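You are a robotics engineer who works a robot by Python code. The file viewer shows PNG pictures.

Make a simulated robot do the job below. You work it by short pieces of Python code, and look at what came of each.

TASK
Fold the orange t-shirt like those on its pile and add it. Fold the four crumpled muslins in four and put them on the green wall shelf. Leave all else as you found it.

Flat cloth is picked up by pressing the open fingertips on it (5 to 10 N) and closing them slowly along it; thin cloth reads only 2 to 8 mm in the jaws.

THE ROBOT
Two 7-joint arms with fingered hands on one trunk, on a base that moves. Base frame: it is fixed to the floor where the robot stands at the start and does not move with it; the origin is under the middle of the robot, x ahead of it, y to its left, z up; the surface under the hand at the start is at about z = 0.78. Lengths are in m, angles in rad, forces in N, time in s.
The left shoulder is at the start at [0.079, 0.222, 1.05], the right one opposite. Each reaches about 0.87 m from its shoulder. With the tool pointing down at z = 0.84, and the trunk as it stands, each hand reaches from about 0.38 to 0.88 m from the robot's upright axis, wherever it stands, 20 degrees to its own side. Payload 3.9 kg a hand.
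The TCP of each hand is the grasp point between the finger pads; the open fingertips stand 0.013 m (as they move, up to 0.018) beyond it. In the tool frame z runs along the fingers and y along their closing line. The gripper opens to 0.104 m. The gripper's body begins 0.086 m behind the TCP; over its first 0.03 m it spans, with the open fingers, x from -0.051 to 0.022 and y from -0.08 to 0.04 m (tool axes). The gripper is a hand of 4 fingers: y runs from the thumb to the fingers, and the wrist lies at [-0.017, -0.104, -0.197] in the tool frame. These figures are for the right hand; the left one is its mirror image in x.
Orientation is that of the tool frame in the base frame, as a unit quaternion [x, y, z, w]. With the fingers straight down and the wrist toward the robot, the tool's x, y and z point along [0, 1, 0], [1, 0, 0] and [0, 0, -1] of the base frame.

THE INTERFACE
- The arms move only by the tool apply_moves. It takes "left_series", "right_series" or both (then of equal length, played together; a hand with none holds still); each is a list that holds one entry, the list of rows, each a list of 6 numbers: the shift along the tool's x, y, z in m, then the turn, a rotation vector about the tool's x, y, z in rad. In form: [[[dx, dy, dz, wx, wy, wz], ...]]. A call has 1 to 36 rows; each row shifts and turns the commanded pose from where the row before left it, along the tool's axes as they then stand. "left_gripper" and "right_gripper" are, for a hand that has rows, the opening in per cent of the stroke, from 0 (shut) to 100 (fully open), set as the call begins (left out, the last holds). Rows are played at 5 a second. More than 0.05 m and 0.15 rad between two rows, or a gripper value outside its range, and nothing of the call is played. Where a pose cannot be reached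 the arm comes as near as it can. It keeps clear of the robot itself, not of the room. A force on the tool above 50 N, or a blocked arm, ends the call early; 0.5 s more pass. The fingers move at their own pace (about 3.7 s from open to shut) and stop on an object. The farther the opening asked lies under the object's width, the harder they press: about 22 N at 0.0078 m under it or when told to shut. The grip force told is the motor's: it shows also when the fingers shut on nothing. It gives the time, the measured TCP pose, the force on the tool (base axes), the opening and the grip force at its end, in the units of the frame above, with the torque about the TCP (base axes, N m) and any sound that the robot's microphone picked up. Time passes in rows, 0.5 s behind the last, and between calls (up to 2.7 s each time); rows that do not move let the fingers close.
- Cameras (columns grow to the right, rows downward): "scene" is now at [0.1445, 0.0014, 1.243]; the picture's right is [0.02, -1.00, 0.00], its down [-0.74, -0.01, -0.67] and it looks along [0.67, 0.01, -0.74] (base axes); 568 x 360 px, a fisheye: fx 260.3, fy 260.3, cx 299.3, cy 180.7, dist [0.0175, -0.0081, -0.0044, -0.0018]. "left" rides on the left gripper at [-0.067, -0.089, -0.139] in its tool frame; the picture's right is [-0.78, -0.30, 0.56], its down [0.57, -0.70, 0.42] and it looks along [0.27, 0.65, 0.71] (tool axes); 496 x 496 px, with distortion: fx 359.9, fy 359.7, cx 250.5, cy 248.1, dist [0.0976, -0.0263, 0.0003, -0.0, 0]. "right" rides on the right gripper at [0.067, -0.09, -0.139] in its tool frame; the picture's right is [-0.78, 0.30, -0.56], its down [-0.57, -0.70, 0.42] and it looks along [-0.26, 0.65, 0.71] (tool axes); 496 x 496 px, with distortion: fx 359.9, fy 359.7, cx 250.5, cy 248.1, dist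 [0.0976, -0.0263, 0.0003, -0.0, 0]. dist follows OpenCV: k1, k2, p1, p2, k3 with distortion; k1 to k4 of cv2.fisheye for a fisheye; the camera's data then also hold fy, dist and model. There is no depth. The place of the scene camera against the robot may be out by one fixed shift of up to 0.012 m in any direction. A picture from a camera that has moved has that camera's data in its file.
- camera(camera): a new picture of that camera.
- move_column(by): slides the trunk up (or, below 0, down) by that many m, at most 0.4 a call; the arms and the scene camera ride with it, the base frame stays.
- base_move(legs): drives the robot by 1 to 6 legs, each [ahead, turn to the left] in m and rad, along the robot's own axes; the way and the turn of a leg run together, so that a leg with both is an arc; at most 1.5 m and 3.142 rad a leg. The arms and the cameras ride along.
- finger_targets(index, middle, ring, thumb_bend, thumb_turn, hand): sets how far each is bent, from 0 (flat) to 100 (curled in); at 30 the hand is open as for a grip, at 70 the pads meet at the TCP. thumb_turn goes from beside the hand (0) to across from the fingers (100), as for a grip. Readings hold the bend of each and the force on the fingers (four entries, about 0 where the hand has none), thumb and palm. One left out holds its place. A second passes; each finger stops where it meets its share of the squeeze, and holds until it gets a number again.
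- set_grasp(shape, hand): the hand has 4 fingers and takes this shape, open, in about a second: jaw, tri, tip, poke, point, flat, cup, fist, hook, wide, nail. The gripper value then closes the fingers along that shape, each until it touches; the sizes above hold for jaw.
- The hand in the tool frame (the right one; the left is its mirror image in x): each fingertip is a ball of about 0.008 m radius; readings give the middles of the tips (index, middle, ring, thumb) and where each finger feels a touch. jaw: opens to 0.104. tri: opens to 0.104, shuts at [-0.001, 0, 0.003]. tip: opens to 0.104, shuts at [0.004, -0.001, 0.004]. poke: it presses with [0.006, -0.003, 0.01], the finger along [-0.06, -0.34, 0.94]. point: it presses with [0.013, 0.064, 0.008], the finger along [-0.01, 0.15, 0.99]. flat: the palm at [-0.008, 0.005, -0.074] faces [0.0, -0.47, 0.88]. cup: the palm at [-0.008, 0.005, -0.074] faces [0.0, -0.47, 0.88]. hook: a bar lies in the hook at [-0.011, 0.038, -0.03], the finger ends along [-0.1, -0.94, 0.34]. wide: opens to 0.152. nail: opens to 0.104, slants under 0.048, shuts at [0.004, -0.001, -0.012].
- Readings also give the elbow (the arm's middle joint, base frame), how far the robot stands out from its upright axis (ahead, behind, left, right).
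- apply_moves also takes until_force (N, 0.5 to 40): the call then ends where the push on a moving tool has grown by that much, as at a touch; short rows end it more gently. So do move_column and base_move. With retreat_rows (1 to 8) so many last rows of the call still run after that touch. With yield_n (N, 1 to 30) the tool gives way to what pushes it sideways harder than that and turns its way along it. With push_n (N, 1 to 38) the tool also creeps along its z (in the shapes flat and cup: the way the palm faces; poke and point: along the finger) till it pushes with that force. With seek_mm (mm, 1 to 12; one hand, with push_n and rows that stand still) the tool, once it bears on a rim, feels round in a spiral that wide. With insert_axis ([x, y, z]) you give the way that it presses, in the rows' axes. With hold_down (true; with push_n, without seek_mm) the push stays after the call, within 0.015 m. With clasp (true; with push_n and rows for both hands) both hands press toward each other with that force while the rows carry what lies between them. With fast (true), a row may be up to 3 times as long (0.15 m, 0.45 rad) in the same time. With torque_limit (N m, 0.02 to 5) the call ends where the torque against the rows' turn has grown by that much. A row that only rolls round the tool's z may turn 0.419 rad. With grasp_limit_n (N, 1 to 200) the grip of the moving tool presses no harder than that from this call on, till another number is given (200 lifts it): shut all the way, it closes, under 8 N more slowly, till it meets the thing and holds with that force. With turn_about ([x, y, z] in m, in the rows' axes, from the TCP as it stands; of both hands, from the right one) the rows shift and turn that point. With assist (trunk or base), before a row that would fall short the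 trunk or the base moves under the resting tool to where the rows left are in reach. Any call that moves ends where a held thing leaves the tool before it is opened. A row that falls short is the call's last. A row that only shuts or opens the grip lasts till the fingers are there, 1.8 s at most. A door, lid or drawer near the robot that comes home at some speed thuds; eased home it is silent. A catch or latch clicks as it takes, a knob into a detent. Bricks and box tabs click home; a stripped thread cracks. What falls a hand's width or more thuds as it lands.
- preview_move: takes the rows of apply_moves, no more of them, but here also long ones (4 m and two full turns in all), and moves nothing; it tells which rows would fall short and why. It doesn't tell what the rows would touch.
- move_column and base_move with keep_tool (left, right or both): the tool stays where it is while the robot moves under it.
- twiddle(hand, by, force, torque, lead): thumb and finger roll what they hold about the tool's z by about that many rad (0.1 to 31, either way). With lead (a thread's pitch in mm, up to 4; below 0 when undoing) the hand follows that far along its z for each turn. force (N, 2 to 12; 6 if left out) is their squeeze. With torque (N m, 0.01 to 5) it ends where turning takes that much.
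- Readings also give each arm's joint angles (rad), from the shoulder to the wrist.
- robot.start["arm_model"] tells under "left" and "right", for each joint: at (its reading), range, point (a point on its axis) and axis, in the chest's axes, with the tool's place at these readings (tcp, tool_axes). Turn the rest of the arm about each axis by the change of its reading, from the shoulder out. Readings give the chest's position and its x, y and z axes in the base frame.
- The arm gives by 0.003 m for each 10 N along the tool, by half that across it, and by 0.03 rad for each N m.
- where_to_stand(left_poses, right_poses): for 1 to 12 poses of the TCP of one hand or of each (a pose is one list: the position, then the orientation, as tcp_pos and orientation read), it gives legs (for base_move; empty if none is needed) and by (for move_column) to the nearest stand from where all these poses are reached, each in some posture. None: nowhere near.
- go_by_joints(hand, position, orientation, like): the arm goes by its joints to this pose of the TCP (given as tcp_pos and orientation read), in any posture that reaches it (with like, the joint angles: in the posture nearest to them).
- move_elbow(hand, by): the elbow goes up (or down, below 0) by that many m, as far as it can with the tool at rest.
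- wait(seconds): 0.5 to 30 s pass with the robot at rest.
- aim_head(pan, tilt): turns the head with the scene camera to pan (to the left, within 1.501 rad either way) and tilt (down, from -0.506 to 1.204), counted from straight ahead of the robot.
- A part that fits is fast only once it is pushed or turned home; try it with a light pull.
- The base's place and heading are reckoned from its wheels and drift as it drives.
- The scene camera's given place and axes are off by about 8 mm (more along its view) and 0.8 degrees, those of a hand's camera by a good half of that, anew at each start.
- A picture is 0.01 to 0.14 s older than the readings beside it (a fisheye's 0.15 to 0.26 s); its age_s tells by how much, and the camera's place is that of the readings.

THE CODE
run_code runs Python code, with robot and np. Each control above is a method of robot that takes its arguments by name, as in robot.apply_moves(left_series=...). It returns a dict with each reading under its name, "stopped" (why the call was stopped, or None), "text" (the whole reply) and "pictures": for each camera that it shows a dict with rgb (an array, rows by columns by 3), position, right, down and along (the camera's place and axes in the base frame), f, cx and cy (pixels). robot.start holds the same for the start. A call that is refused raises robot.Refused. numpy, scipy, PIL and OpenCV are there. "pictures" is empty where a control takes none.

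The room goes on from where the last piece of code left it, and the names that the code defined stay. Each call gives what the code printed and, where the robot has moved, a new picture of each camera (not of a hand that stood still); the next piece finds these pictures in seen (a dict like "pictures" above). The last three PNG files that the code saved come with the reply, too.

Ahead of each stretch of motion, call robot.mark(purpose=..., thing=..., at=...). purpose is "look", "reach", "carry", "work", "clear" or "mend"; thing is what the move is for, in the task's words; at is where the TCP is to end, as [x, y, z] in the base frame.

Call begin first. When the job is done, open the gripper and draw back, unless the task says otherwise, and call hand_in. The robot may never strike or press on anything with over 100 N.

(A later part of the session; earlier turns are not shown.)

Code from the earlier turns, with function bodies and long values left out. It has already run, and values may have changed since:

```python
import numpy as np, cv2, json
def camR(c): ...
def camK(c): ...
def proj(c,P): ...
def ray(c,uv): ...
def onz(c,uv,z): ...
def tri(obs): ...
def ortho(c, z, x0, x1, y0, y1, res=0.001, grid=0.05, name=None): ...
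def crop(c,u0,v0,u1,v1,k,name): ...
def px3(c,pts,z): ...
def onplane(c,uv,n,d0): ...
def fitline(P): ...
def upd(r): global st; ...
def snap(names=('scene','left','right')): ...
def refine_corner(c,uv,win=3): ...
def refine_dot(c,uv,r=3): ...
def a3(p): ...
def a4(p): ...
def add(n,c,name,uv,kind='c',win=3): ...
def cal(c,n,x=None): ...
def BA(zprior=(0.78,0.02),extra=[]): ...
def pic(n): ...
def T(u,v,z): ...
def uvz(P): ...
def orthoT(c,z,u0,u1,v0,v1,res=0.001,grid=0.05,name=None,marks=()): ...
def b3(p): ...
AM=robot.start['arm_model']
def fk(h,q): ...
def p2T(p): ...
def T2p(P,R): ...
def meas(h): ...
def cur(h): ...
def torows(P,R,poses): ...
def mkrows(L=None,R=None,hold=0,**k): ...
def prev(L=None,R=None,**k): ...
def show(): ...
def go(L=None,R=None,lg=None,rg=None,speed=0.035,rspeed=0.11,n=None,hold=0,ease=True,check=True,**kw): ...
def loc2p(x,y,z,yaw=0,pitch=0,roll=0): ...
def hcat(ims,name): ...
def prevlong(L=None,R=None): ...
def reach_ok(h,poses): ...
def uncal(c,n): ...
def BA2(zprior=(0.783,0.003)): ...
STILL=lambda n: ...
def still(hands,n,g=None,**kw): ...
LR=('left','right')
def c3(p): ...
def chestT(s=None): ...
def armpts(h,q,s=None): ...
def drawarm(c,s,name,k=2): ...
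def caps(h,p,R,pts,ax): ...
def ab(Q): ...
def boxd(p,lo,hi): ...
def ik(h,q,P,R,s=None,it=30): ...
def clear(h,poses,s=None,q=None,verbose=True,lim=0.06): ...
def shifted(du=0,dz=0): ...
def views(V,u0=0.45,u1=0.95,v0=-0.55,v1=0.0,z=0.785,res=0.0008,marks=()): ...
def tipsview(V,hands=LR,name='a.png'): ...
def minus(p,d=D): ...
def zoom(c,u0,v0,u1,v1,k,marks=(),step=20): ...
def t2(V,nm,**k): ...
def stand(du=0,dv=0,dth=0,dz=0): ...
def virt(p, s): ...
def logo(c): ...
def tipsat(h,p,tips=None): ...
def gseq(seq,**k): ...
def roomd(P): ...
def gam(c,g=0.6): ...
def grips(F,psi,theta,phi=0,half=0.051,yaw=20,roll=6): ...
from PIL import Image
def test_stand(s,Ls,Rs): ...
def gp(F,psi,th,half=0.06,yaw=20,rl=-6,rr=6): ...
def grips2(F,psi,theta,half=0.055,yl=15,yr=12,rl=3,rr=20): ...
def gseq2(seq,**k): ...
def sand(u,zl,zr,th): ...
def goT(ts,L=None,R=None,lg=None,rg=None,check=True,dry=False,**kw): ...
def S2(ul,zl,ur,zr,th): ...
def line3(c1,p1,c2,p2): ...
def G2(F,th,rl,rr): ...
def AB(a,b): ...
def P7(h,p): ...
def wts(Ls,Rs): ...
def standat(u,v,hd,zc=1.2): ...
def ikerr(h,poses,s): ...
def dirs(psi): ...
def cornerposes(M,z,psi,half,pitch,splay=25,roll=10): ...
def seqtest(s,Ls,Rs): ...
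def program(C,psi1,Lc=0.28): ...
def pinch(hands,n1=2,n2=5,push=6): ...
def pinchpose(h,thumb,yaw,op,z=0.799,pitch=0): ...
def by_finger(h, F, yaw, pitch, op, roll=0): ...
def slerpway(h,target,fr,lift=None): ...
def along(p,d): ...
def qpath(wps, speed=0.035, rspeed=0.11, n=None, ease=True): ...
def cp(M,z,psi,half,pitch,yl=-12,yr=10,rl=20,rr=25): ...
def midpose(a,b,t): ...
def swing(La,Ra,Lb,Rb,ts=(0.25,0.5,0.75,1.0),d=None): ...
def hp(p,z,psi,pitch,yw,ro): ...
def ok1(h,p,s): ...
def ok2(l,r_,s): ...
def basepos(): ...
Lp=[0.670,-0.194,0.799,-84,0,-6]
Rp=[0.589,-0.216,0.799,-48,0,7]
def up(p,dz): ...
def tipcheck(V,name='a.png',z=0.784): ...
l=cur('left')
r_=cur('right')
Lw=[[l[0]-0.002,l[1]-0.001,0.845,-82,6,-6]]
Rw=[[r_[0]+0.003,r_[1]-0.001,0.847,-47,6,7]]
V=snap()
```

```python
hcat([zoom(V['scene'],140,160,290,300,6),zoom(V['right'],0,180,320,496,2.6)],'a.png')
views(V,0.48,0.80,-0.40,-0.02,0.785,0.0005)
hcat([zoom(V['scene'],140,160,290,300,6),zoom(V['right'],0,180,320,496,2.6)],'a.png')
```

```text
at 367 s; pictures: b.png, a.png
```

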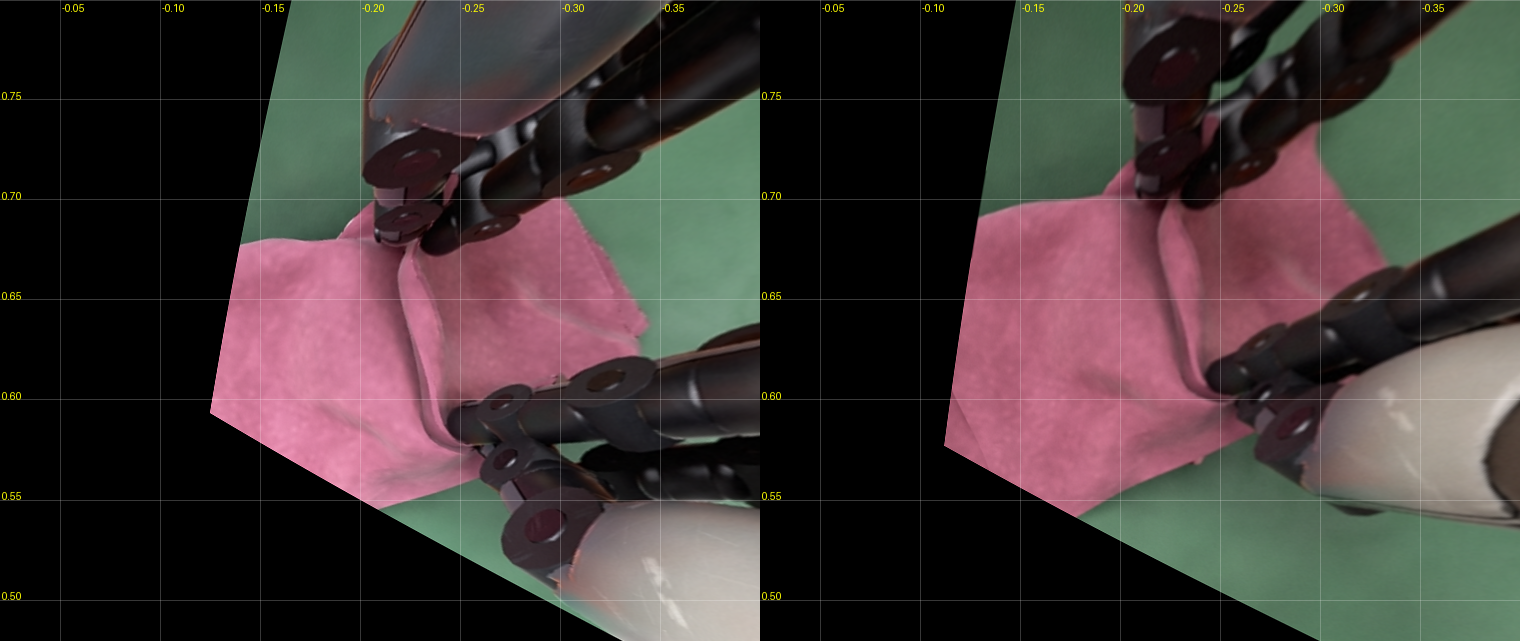

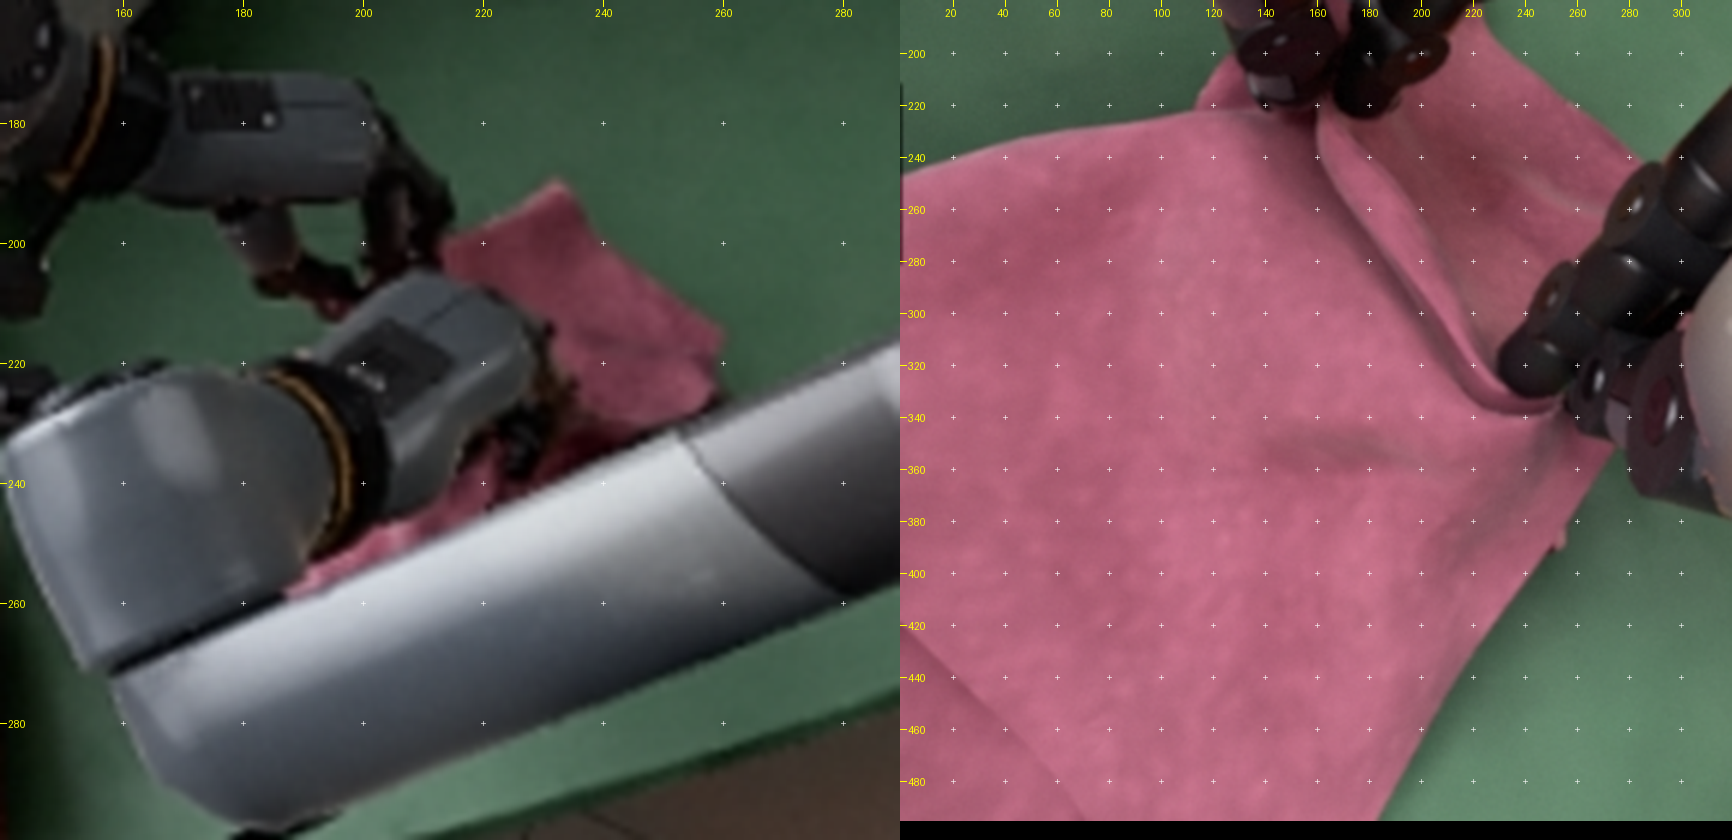

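```python
V0=V
l=cur('left');r_=cur('right')
Lw=[[l[0],l[1]-0.004,0.872,-80,14,-6]];Rw=[[r_[0],r_[1]-0.004,0.874,-45,12,7]]
r=go(L=Lw,R=Rw,n=4); show()
V=snap(); hcat([Image.fromarray(V['left']['rgb']).resize((744,744)),Image.fromarray(V['right']['rgb']).resize((744,744))],'a.png')
hcat([zoom(V0['scene'],140,160,290,300,5),zoom(V['scene'],140,160,290,300,5)],'b.png')
```

```text
left [  0.6661  -0.1985   0.8724 -80.291   13.8382  -6.1603] F [-0.2, -0.1, 0.1] open 0.0 grip 21.8 ff [0.1, 0.0, 0.1, 0.1, 0.0, 0.0] elb [0.416 0.162 1.143] q [0.215, 1.391, -0.473, 1.957, 2.037, -0.742, -0.864]
right [  0.5929  -0.2197   0.8742 -44.7682  12.1591   7.3606] F [0.8, 0.1, -0.5] open 0.0014 grip 22.1 ff [0.0, 0.0, 0.0, 0.0, 0.1, 0.1] elb [ 0.397 -0.483  1.128] q [1.391, -0.072, -1.703, 1.562, 0.634, -1.81, 2.461]
clock 368.0 chest [0.199, -0.204, 1.1995] base [0.1971, -0.2034, -0.002]
at 368 s; pictures: scene, right, left, a.png, b.png
```

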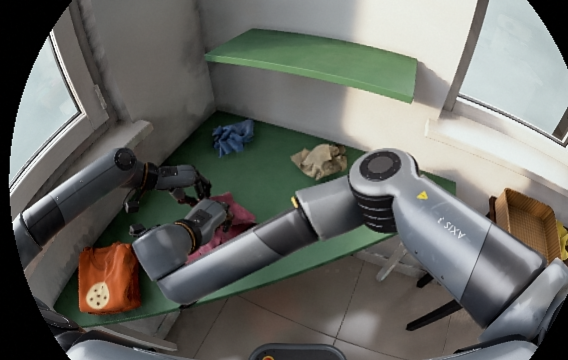

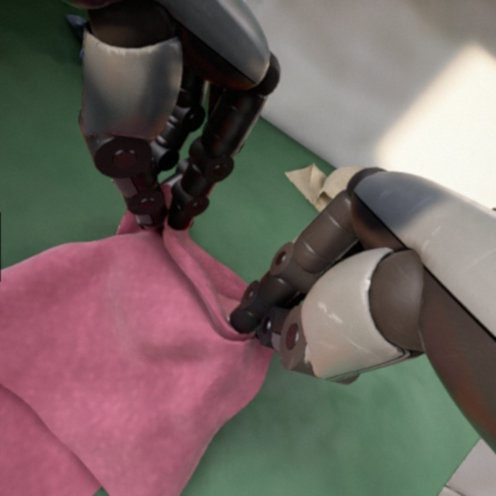

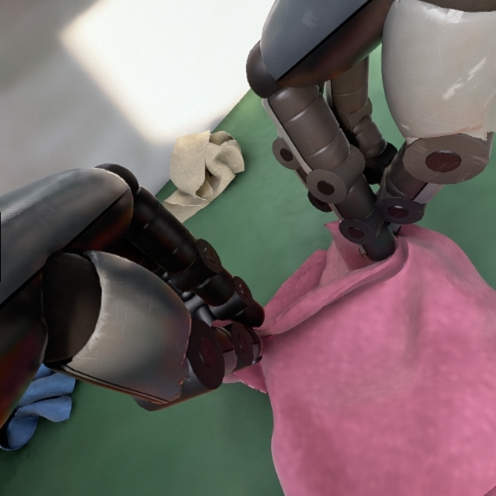

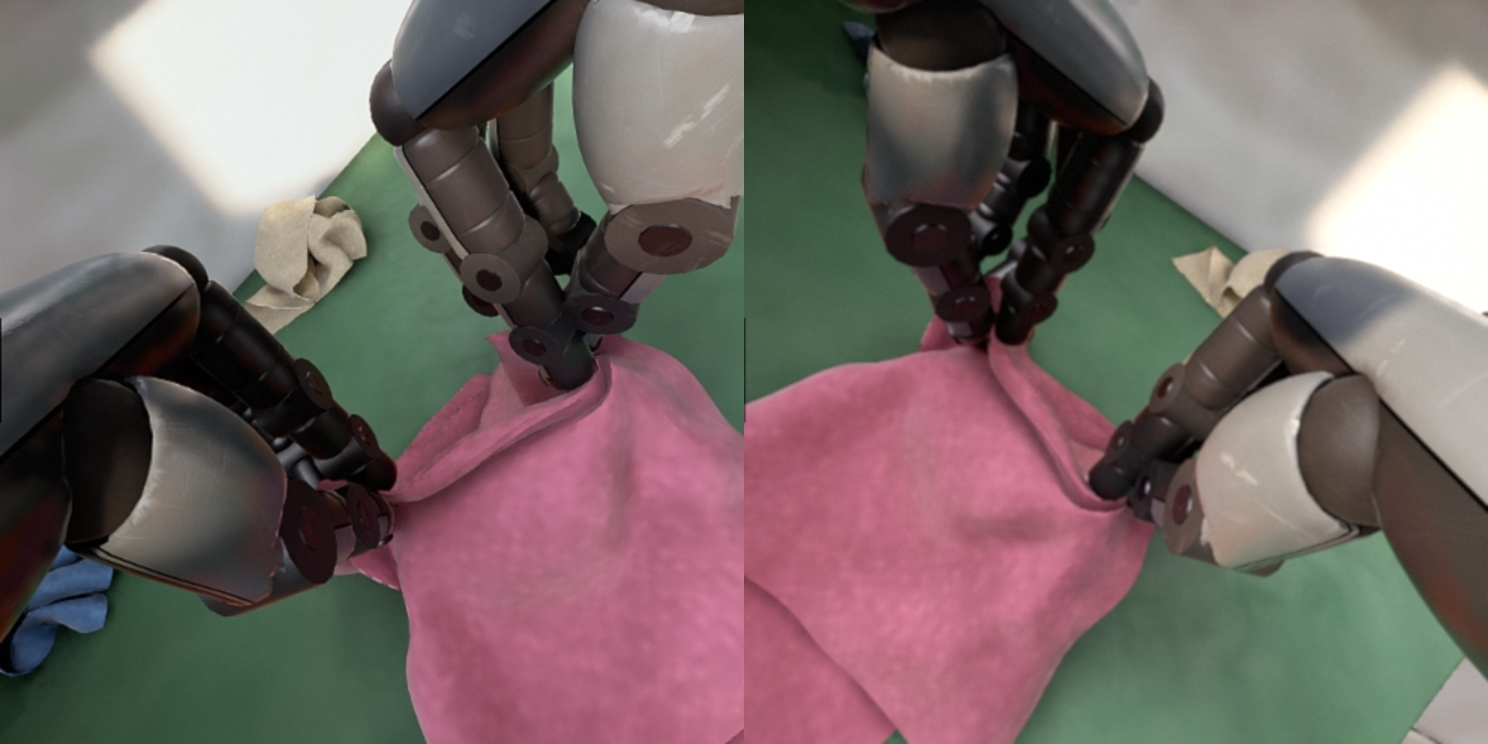

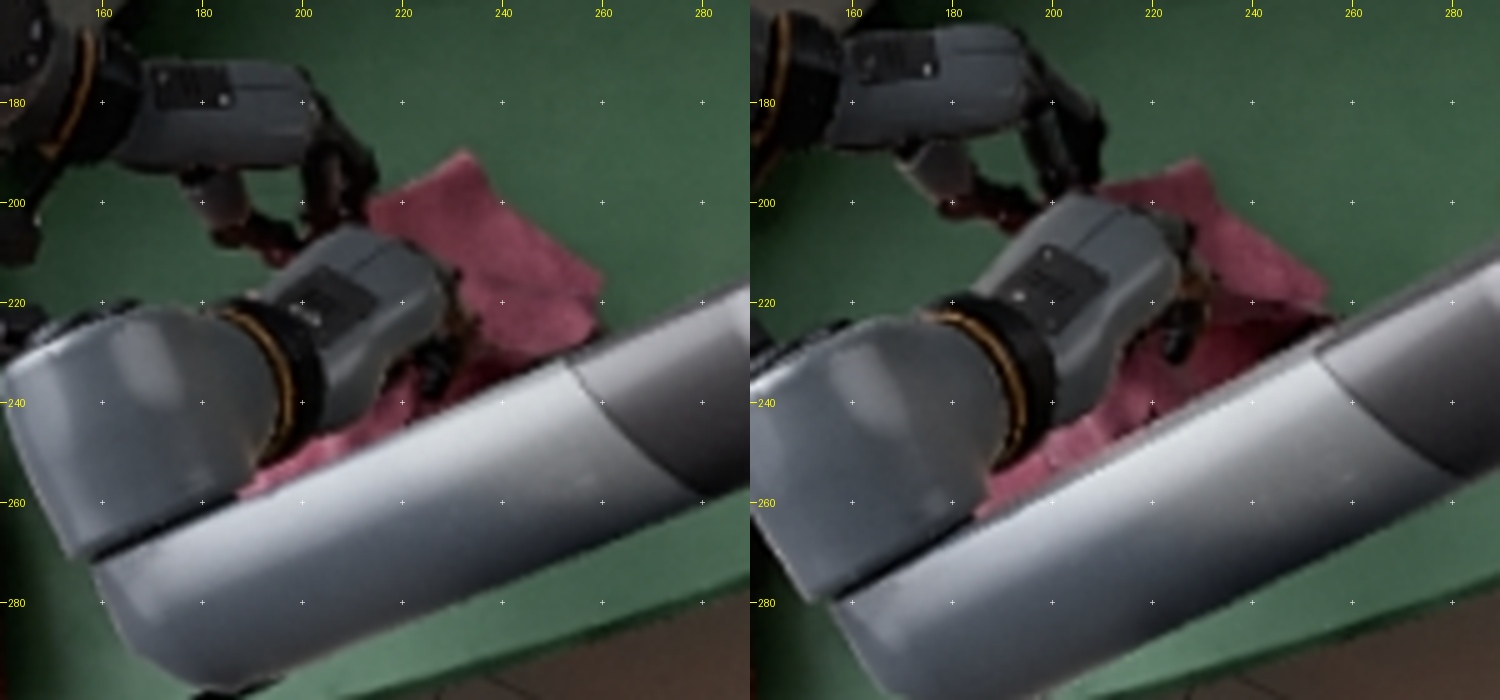

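```python
robot.mark(purpose='mend',thing='pink muslin',at=list(T(0.68,-0.40,1.17)))
l=cur('left');r_=cur('right')
Lw=[[l[0]+0.004,l[1]+0.004,0.885,-80,16,-6],[0.672,-0.15,0.93,-76,35,-4],[0.64,-0.135,0.975,-72,58,0]]
Rw=[[r_[0],r_[1]-0.003,0.878,-44,13,7],[0.62,-0.30,0.99,-25,28,5],[0.69,-0.40,1.16,0,45,0]]
out=goT([0.8,2.0,3.6],L=Lw,R=Rw,dry=True); clear('left',out['left']);clear('right',out['right'])
```

```text
['every row is in reach']
left ikerr 0.000 {'lsill': (0.047, 'wrist', 9)}
right ikerr 0.000 {}
at 368 s; pictures: scene
```

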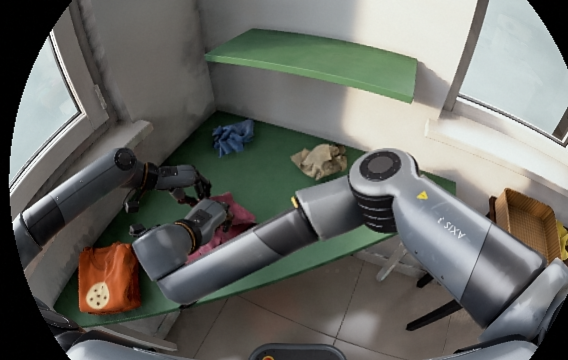

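```python
r=goT([0.8,2.0,3.6],L=Lw,R=Rw,lg=34)
r=upd(robot.base_move(legs=[[-0.10,0]])); print(r['stopped']); show(); print(basepos())
```

```text
None
left [  0.5486  -0.1002   0.974  -71.7488  57.961   -0.035 ] F [0.9, -0.2, 0.7] open 0.0347 grip 0.0 ff [0.0, 0.0, 0.1, 0.1, 0.0, 0.0] elb [0.151 0.186 1.018] q [-0.457, 0.782, 0.421, 1.998, 2.477, -0.981, -1.449]
right [ 0.5991 -0.3646  1.1592  0.1878 44.7272 -0.2879] F [0.2, -0.2, -0.2] open 0.0004 grip 21.7 ff [0.1, 0.0, 0.0, 0.0, 0.1, 0.0] elb [ 0.209 -0.668  1.315] q [1.796, 0.951, -1.775, 2.147, 0.068, -1.084, 2.002]
clock 374.1 chest [0.1014, -0.2035, 1.1987] base [0.1006, -0.2045, -0.006]
[  0.022  -0.227 -20.97 ]
at 374 s; pictures: scene, right, left
```

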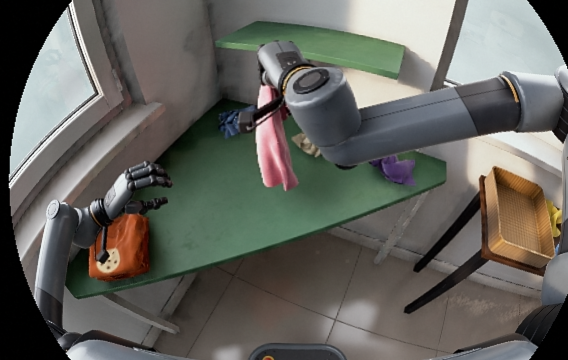

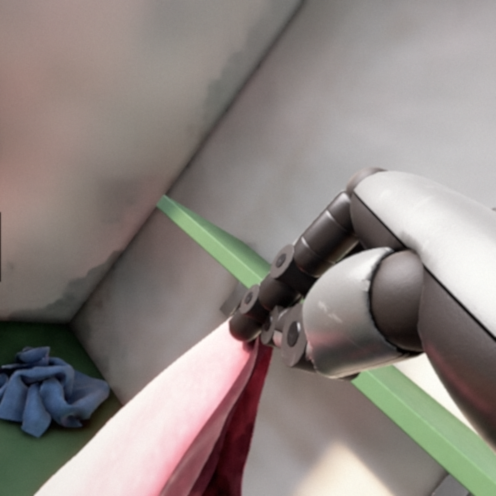

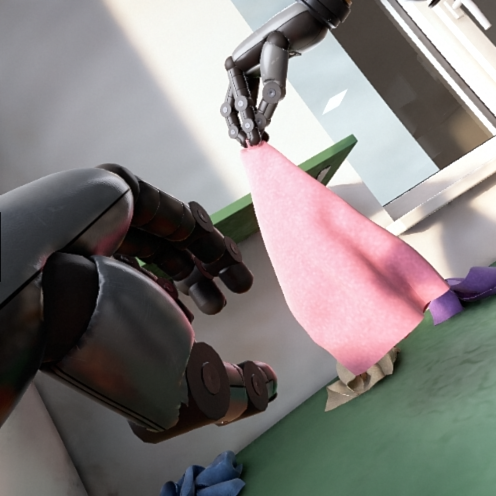

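```python
V=snap(); hcat([zoom(V['left'],100,60,496,496,2.1),zoom(V['scene'],210,40,370,260,4.2)],'a.png')
```

```text
at 376 s; pictures: a.png
```

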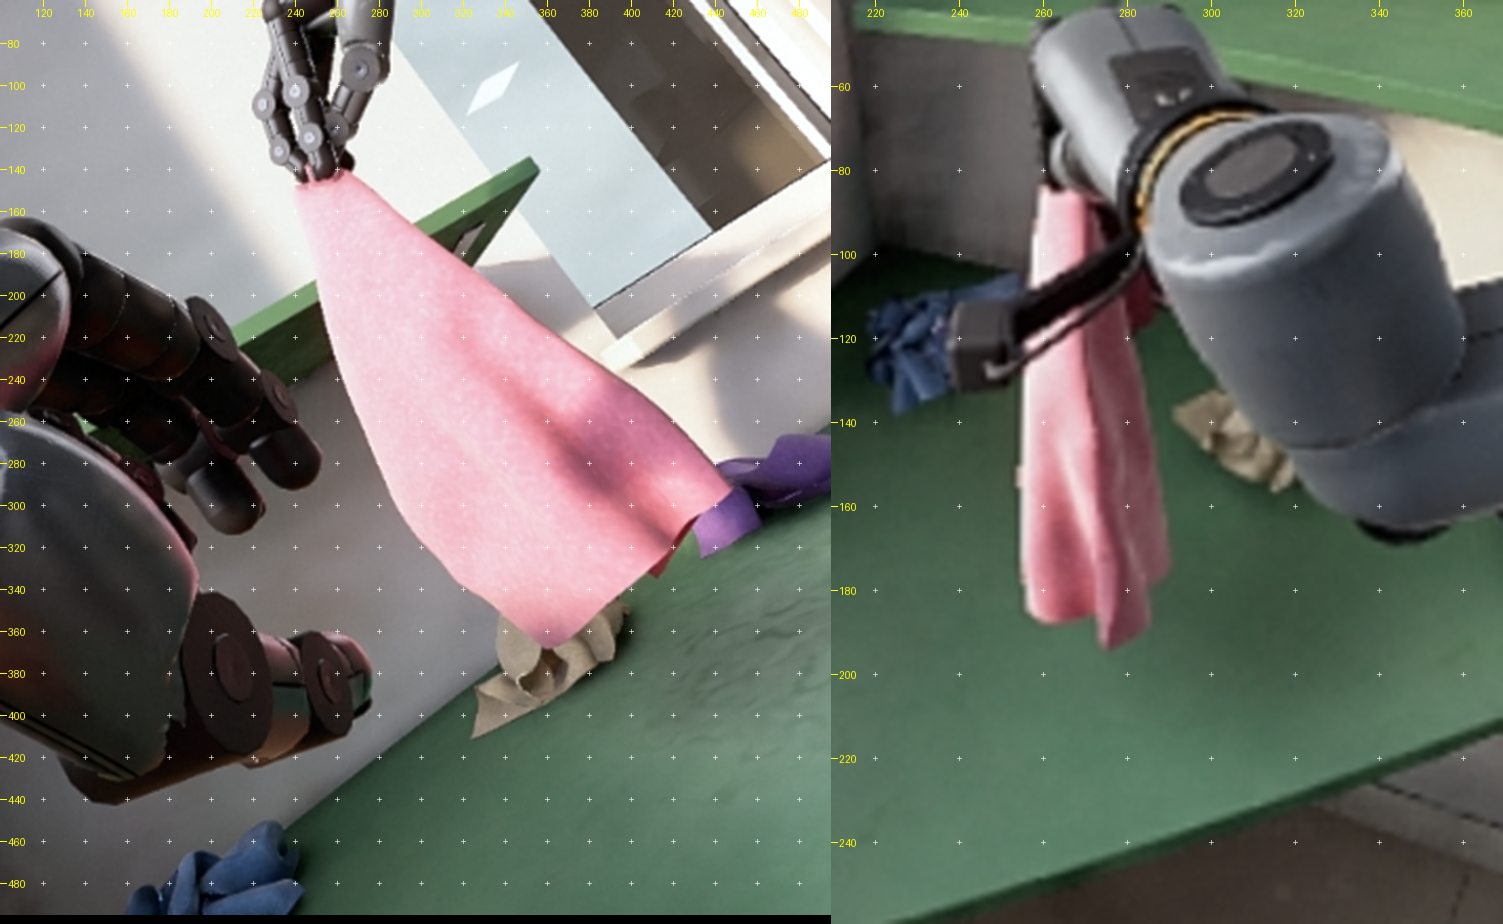

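```python
V=snap()
t2(V,'a',left=(360,367),scene=(257,185))
t2(V,'b',left=(448,292),scene=(275,194))
t2(V,'c',left=(412,333),scene=(289,176))
t2(V,'c2',left=(412,333),scene=(284,188))
t2(V,'d',left=(288,298),scene=(254.5,153))
hcat([zoom(V['left'],270,230,470,390,4.5),zoom(V['scene'],240,130,305,205,10)],'a.png')
```

```text
a [ 0.6087 -0.3125  0.8684] [[np.float64(17.5), np.float64(2.6)], [np.float64(-3.1), np.float64(-5.3)]]
b [ 0.5202 -0.3471  0.899 ] [[np.float64(-1.7), np.float64(-0.2)], [np.float64(0.2), np.float64(0.5)]]
c [ 0.5939 -0.4057  0.8628] [[np.float64(-0.6), np.float64(-0.1)], [np.float64(0.1), np.float64(0.2)]]
c2 [ 0.5739 -0.38    0.863 ] [[np.float64(11.8), np.float64(1.4)], [np.float64(-1.8), np.float64(-4.0)]]
d [ 0.6359 -0.3187  0.961 ] [[np.float64(18.1), np.float64(2.0)], [np.float64(-5.0), np.float64(-6.3)]]
at 378 s; pictures: a.png
```

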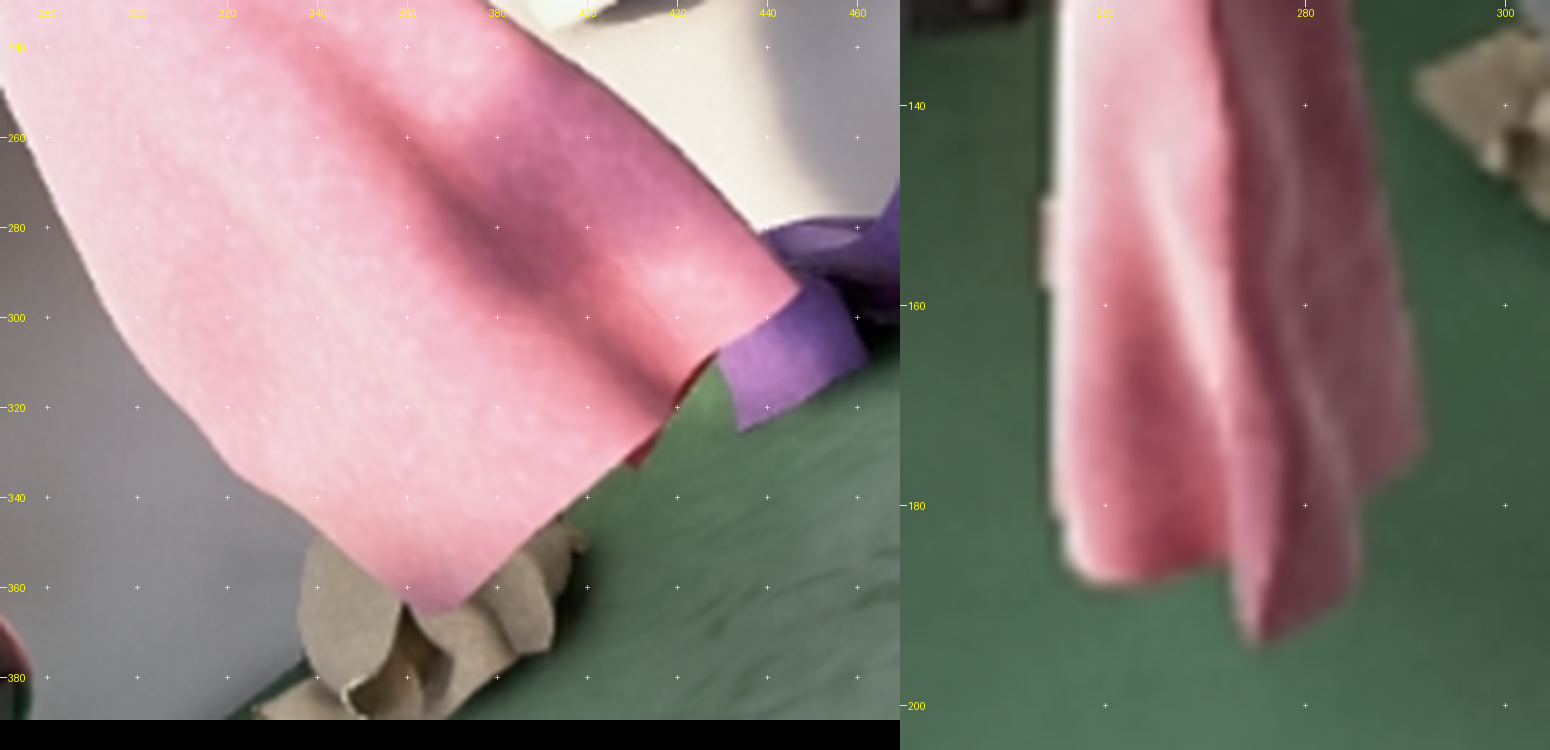

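```python
P=np.array(cur('right')[:3])
for sc in [(254,158),(254,150),(256,178),(257,170)]:
    q=t2(V,'C',left=(364,366),scene=sc); print('  dist',np.linalg.norm(q-P).round(3))
def onsphere(c,px,P,r):
    d=ray(c,[px])[0]; d=d/np.linalg.norm(d); o=c['position']-T(*P); b=o@d; D=b*b-(o@o-r*r)
    return [np.round(uvz(c['position']+d*t),3) for t in ((-b-np.sqrt(D)),(-b+np.sqrt(D)))] if D>0 else None
print(onsphere(V['left'],(364,366),P,0.305),onsphere(V['left'],(364,366),P,0.295))
for q in onsphere(V['left'],(364,366),P,0.305): print(proj(V['scene'],T(*q)))
```

```text
C [ 0.6455 -0.3318  0.8833] [[np.float64(-18.7), np.float64(-5.2)], [np.float64(3.1), np.float64(6.5)]]
  dist 0.282
C [ 0.6565 -0.3387  0.8884] [[np.float64(-27.1), np.float64(-8.4)], [np.float64(4.4), np.float64(9.9)]]
  dist 0.278
C [ 0.617  -0.3178  0.8717] [[np.float64(5.9), np.float64(1.0)], [np.float64(-1.0), np.float64(-1.9)]]
  dist 0.292
C [ 0.6306 -0.3284  0.8737] [[np.float64(-3.2), np.float64(-0.8)], [np.float64(0.6), np.float64(1.0)]]
  dist 0.29
[array([ 0.553, -0.195,  0.91 ]), array([ 0.653, -0.373,  0.859])] [array([ 0.569, -0.223,  0.902]), array([ 0.637, -0.344,  0.867])]
[209.8385 197.9021]
[271.5128 165.0745]
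at 378 s; pictures: none, as the robot has not moved
```

```python
for yw,pt,ro in [(95,25,0),(95,40,0),(80,35,0),(70,40,0)]:
    Rw=[[0.60,-0.30,1.235,yw,pt,ro]]
    print(yw,pt); out=prev(R=Rw); q,_=clear('right',out['right']); print(np.round(q,2))
print(AM['right']['range'])
```

```text
95 25
18 rows: ['every row is in reach']
right ikerr 0.000 {}
[ 1.89  0.43 -1.82  0.68  0.13  1.47  1.59]
95 40
18 rows: ['every row is in reach']
right ikerr 0.000 {}
[ 1.65  0.44 -1.39  0.71 -0.07  1.44  1.62]
80 35
15 rows: ['every row is in reach']
right ikerr 0.000 {}
[ 1.74  0.71 -1.55  1.15 -0.01  1.01  1.69]
70 40
14 rows: ['every row is in reach']
right ikerr 0.000 {}
[ 1.61  0.82 -1.41  1.38 -0.1   0.73  1.76]
[[-1.15192, 2.96706], [-0.40143, 2.56563], [-2.56563, 2.56563], [0.03491, 2.51327], [-2.86234, 2.86234], [-2.00713, 2.00713], [-3.00197, 3.00197]]
at 378 s; pictures: scene
```

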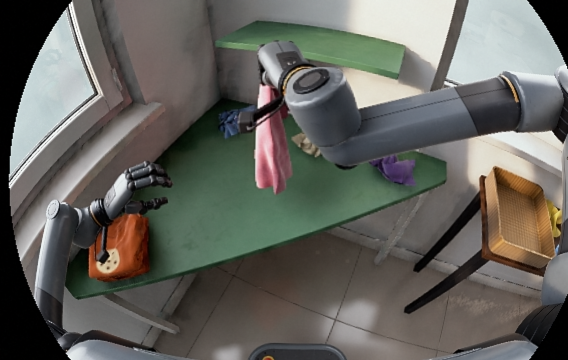

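```python
Rw=[[0.60,-0.31,1.235,95,40,0]]; Lw=[[0.59,-0.14,0.96,-5,0,-85]]
out=prev(L=Lw,R=Rw,rspeed=0.13); clear('left',out['left']);clear('right',out['right'])
robot.mark(purpose='mend',thing='pink muslin',at=list(T(0.59,-0.25,0.95)))
r=go(L=Lw,R=Rw,rspeed=0.13,lg=34); show()
```

```text
15 rows: ['every row is in reach']
left ikerr 0.000 {}
right ikerr 0.000 {}
left [  0.5889  -0.1407   0.9606  -5.2138   0.0931 -85.0385] F [1.1, -0.5, 0.7] open 0.0347 grip 0.1 ff [0.0, 0.0, 0.0, 0.0, 0.1, 0.1] elb [0.191 0.203 1.044] q [-0.386, 0.962, 0.148, 1.984, 2.417, -0.51, 0.042]
right [ 0.5988 -0.3095  1.2355 95.1463 39.8705 -0.2594] F [-0.5, -0.1, -0.1] open 0.0006 grip 22.3 ff [0.1, 0.0, 0.0, 0.0, 0.0, 0.1] elb [ 0.297 -0.569  1.252] q [1.655, 0.454, -1.422, 0.705, -0.045, 1.454, 1.602]
clock 382.0 chest [0.1001, -0.2037, 1.1987] base [0.1006, -0.2045, -0.006]
at 382 s; pictures: scene, right, left
```

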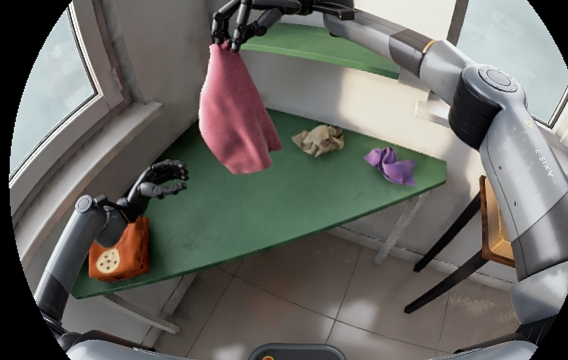

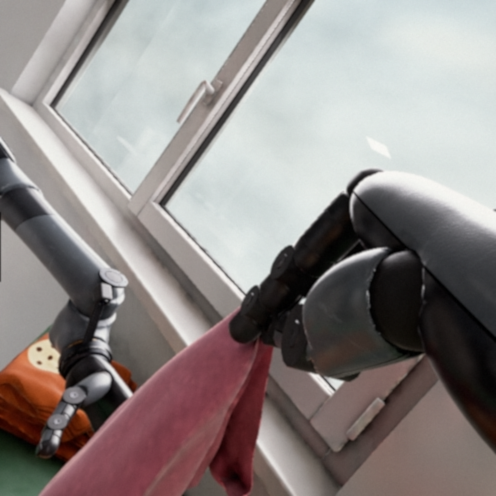

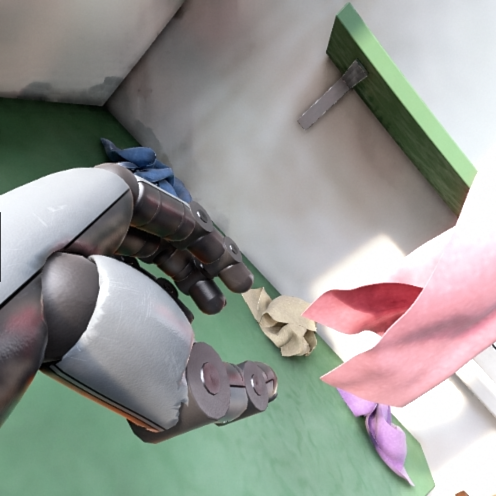

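```python
V=snap(); hcat([zoom(V['left'],150,150,496,496,2.4),zoom(V['scene'],180,40,320,220,4.8)],'a.png')
```

```text
at 384 s; pictures: a.png
```

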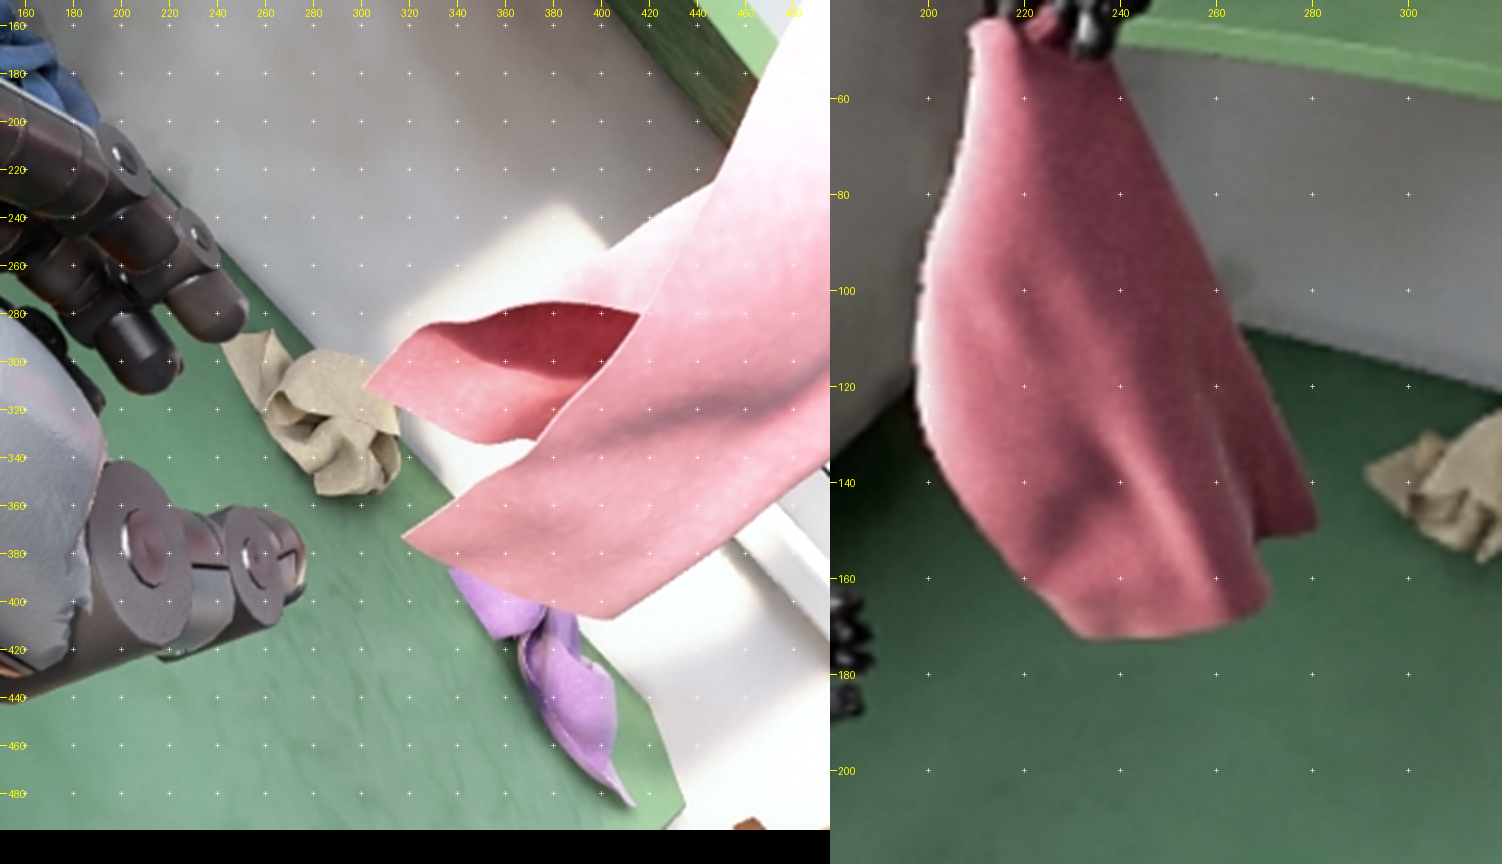

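```python
V=snap(); P=np.array(cur('right')[:3])
C_=t2(V,'C',left=(317,373),scene=(232,172)); print(np.linalg.norm(C_-P))
t2(V,'side edge',left=(373,335),scene=(214,154))
t2(V,'side edge2',left=(417,281),scene=(201,134))
t2(V,'bottom',left=(403,407),scene=(268,167))
print('D',onsphere(V['left'],(301,310),P,0.30))
hcat([zoom(V['left'],260,240,460,430,4),zoom(V['scene'],190,110,290,190,9)],'a.png')
```

```text
C [ 0.5873 -0.262   0.9384] [[np.float64(0.4), np.float64(-1.5)], [np.float64(0.1), np.float64(0.5)]]
0.30109358718670176
side edge [ 0.5856 -0.2337  1.0004] [[np.float64(3.2), np.float64(-12.0)], [np.float64(0.9), np.float64(3.4)]]
side edge2 [ 0.5977 -0.22    1.0462] [[np.float64(7.5), np.float64(-22.2)], [np.float64(2.4), np.float64(5.8)]]
bottom [ 0.5529 -0.3438  0.9599] [[np.float64(0.4), np.float64(-2.1)], [np.float64(0.1), np.float64(0.7)]]
D [array([ 0.572, -0.125,  1.001]), array([ 0.646, -0.287,  0.94 ])]
at 384 s; pictures: a.png
```

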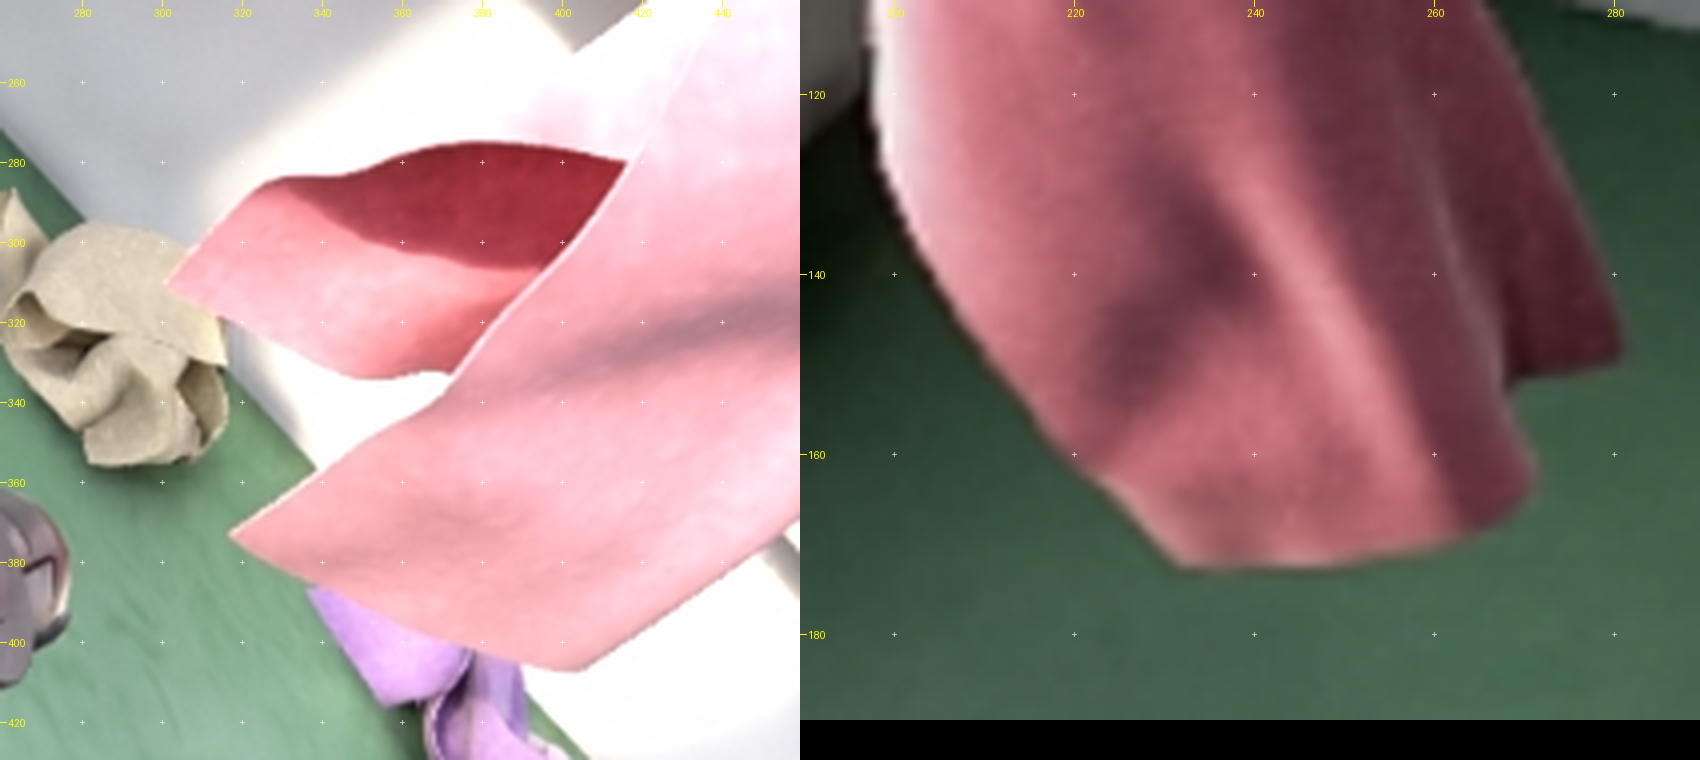

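```python
G=[0.585,-0.268,0.956,-14,0,-88]
r=go(L=[along(G,[0,0,-0.045]),G],lg=30,speed=0.025)
V1=snap(['left'])
r=still(['left'],6,g=0); show()
V=snap(); hcat([zoom(V1['left'],100,150,496,496,1.9),zoom(V['left'],100,150,496,496,1.9)],'a.png')
```

```text
left [  0.5853  -0.2671   0.9563 -13.7455   0.0025 -88.0484] F [0.9, -0.4, 0.6] open 0.0 grip 22.6 ff [0.0, 0.0, 0.0, 0.1, 0.0, 0.0] elb [0.26  0.164 1.017] q [-0.056, 0.913, -0.199, 1.944, 2.306, -0.407, 0.117]
right [ 0.599  -0.3094  1.2355 95.1463 39.8705 -0.2594] F [0.2, 0.2, -0.2] open 0.0006 grip 21.8 ff [0.1, 0.0, 0.1, 0.0, 0.0, 0.1] elb [ 0.297 -0.569  1.252] q [1.655, 0.456, -1.422, 0.705, -0.045, 1.452, 1.602]
clock 389.1 chest [0.1001, -0.2034, 1.1991] base [0.1006, -0.2045, -0.006]
at 389 s; pictures: scene, left, a.png
```

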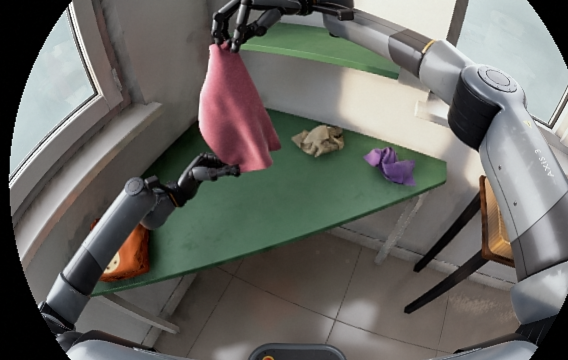

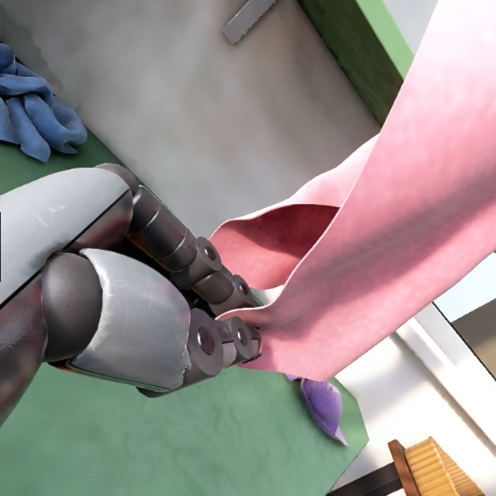

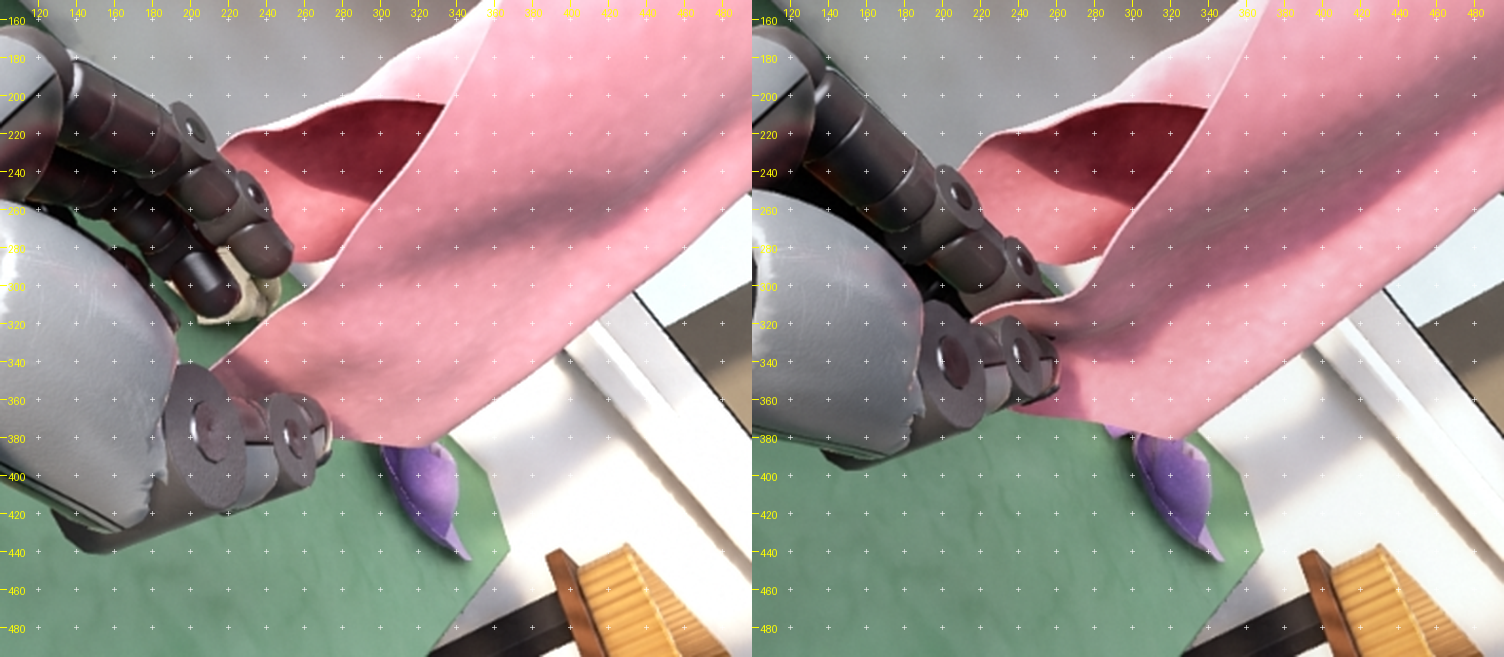

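```python
Lw=[[0.585,-0.205,1.06,-20,12,-55],[0.59,-0.165,1.17,-28,36,-15]]
Rw=[[0.585,-0.36,1.19,70,38,20],[0.565,-0.385,1.09,42,28,45]]
Lw2=[[0.595,-0.165,1.20,-30,45,0]]; Rw2=[[0.57,-0.40,0.965,0,0,85]]
out=prev(L=Lw+Lw2,R=Rw+Rw2); clear('left',out['left']);clear('right',out['right'])
print(np.round([np.linalg.norm(a[:3]-b[:3]) for a,b in zip(out['left'],out['right'])],2))
```

```text
24 rows: ['every row is in reach']
left ikerr 0.000 {}
right ikerr 0.000 {'shelf': (0.002, 'wrist', 10)}
[0.28 0.26 0.24 0.23 0.22 0.21 0.2  0.19 0.19 0.2  0.2  0.22 0.23 0.24 0.25 0.26 0.27 0.28 0.29 0.3  0.31 0.32 0.33 0.33]
at 389 s; pictures: scene
```

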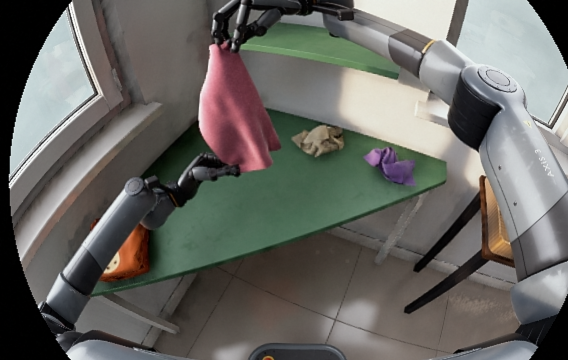

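```python
Lw=[[0.58,-0.19,1.06,-20,12,-55],[0.585,-0.14,1.17,-28,36,-15]]
Rw=[[0.575,-0.335,1.20,58,38,8],[0.55,-0.35,1.10,24,26,36]]
Lw2=[[0.595,-0.14,1.20,-30,45,0]]; Rw2=[[0.575,-0.37,0.965,0,0,85]]
out=prev(L=Lw+Lw2,R=Rw+Rw2); clear('left',out['left']);clear('right',out['right'])
print(np.round([np.linalg.norm(a[:3]-b[:3]) for a,b in zip(out['left'],out['right'])],2))
```

```text
24 rows: ['every row is in reach']
left ikerr 0.000 {}
right ikerr 0.000 {}
[0.28 0.26 0.25 0.23 0.22 0.21 0.2  0.19 0.19 0.19 0.19 0.2  0.21 0.22 0.23 0.24 0.25 0.27 0.28 0.29 0.3  0.32 0.33 0.33]
at 389 s; pictures: scene
```

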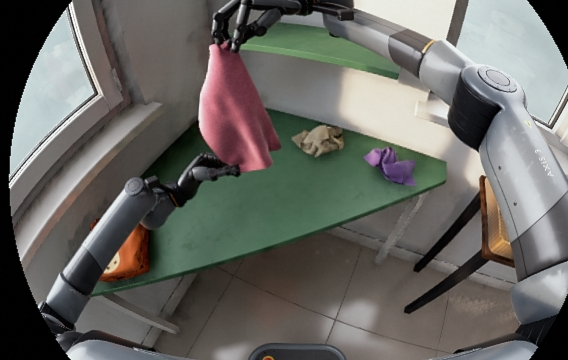

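```python
def playposes(out,i0,i1,lg=None,rg=None,**kw):
    a={h+'_series':[torows(*meas(h),out[h][i0:i1])] for h in out}
    if lg is not None: a['left_gripper']=lg
    if rg is not None: a['right_gripper']=rg
    return upd(robot.apply_moves(**a,**kw))
r=playposes(out,0,11); r=playposes(out,11,None,rg=34); show()
```

```text
left [  0.5947  -0.1404   1.1993 -30.6064  44.9551   0.3548] F [0.5, 0.0, 0.2] open 0.0 grip 21.6 ff [0.0, 0.0, 0.0, 0.0, 0.0, 0.0] elb [0.198 0.247 1.225] q [-0.937, 1.492, 0.866, 2.508, 0.215, -0.471, 1.426]
right [ 0.5752 -0.3692  0.9651 -0.2096  0.0493 85.098 ] F [-0.3, 0.0, -0.1] open 0.0357 grip 0.1 ff [0.0, 0.0, 0.0, 0.0, 0.1, 0.0] elb [ 0.159 -0.683  1.072] q [0.843, 0.791, -1.328, 1.497, 0.295, 0.487, 2.262]
clock 394.9 chest [0.1, -0.2036, 1.1985] base [0.1006, -0.2045, -0.006]
at 395 s; pictures: scene, right, left
```

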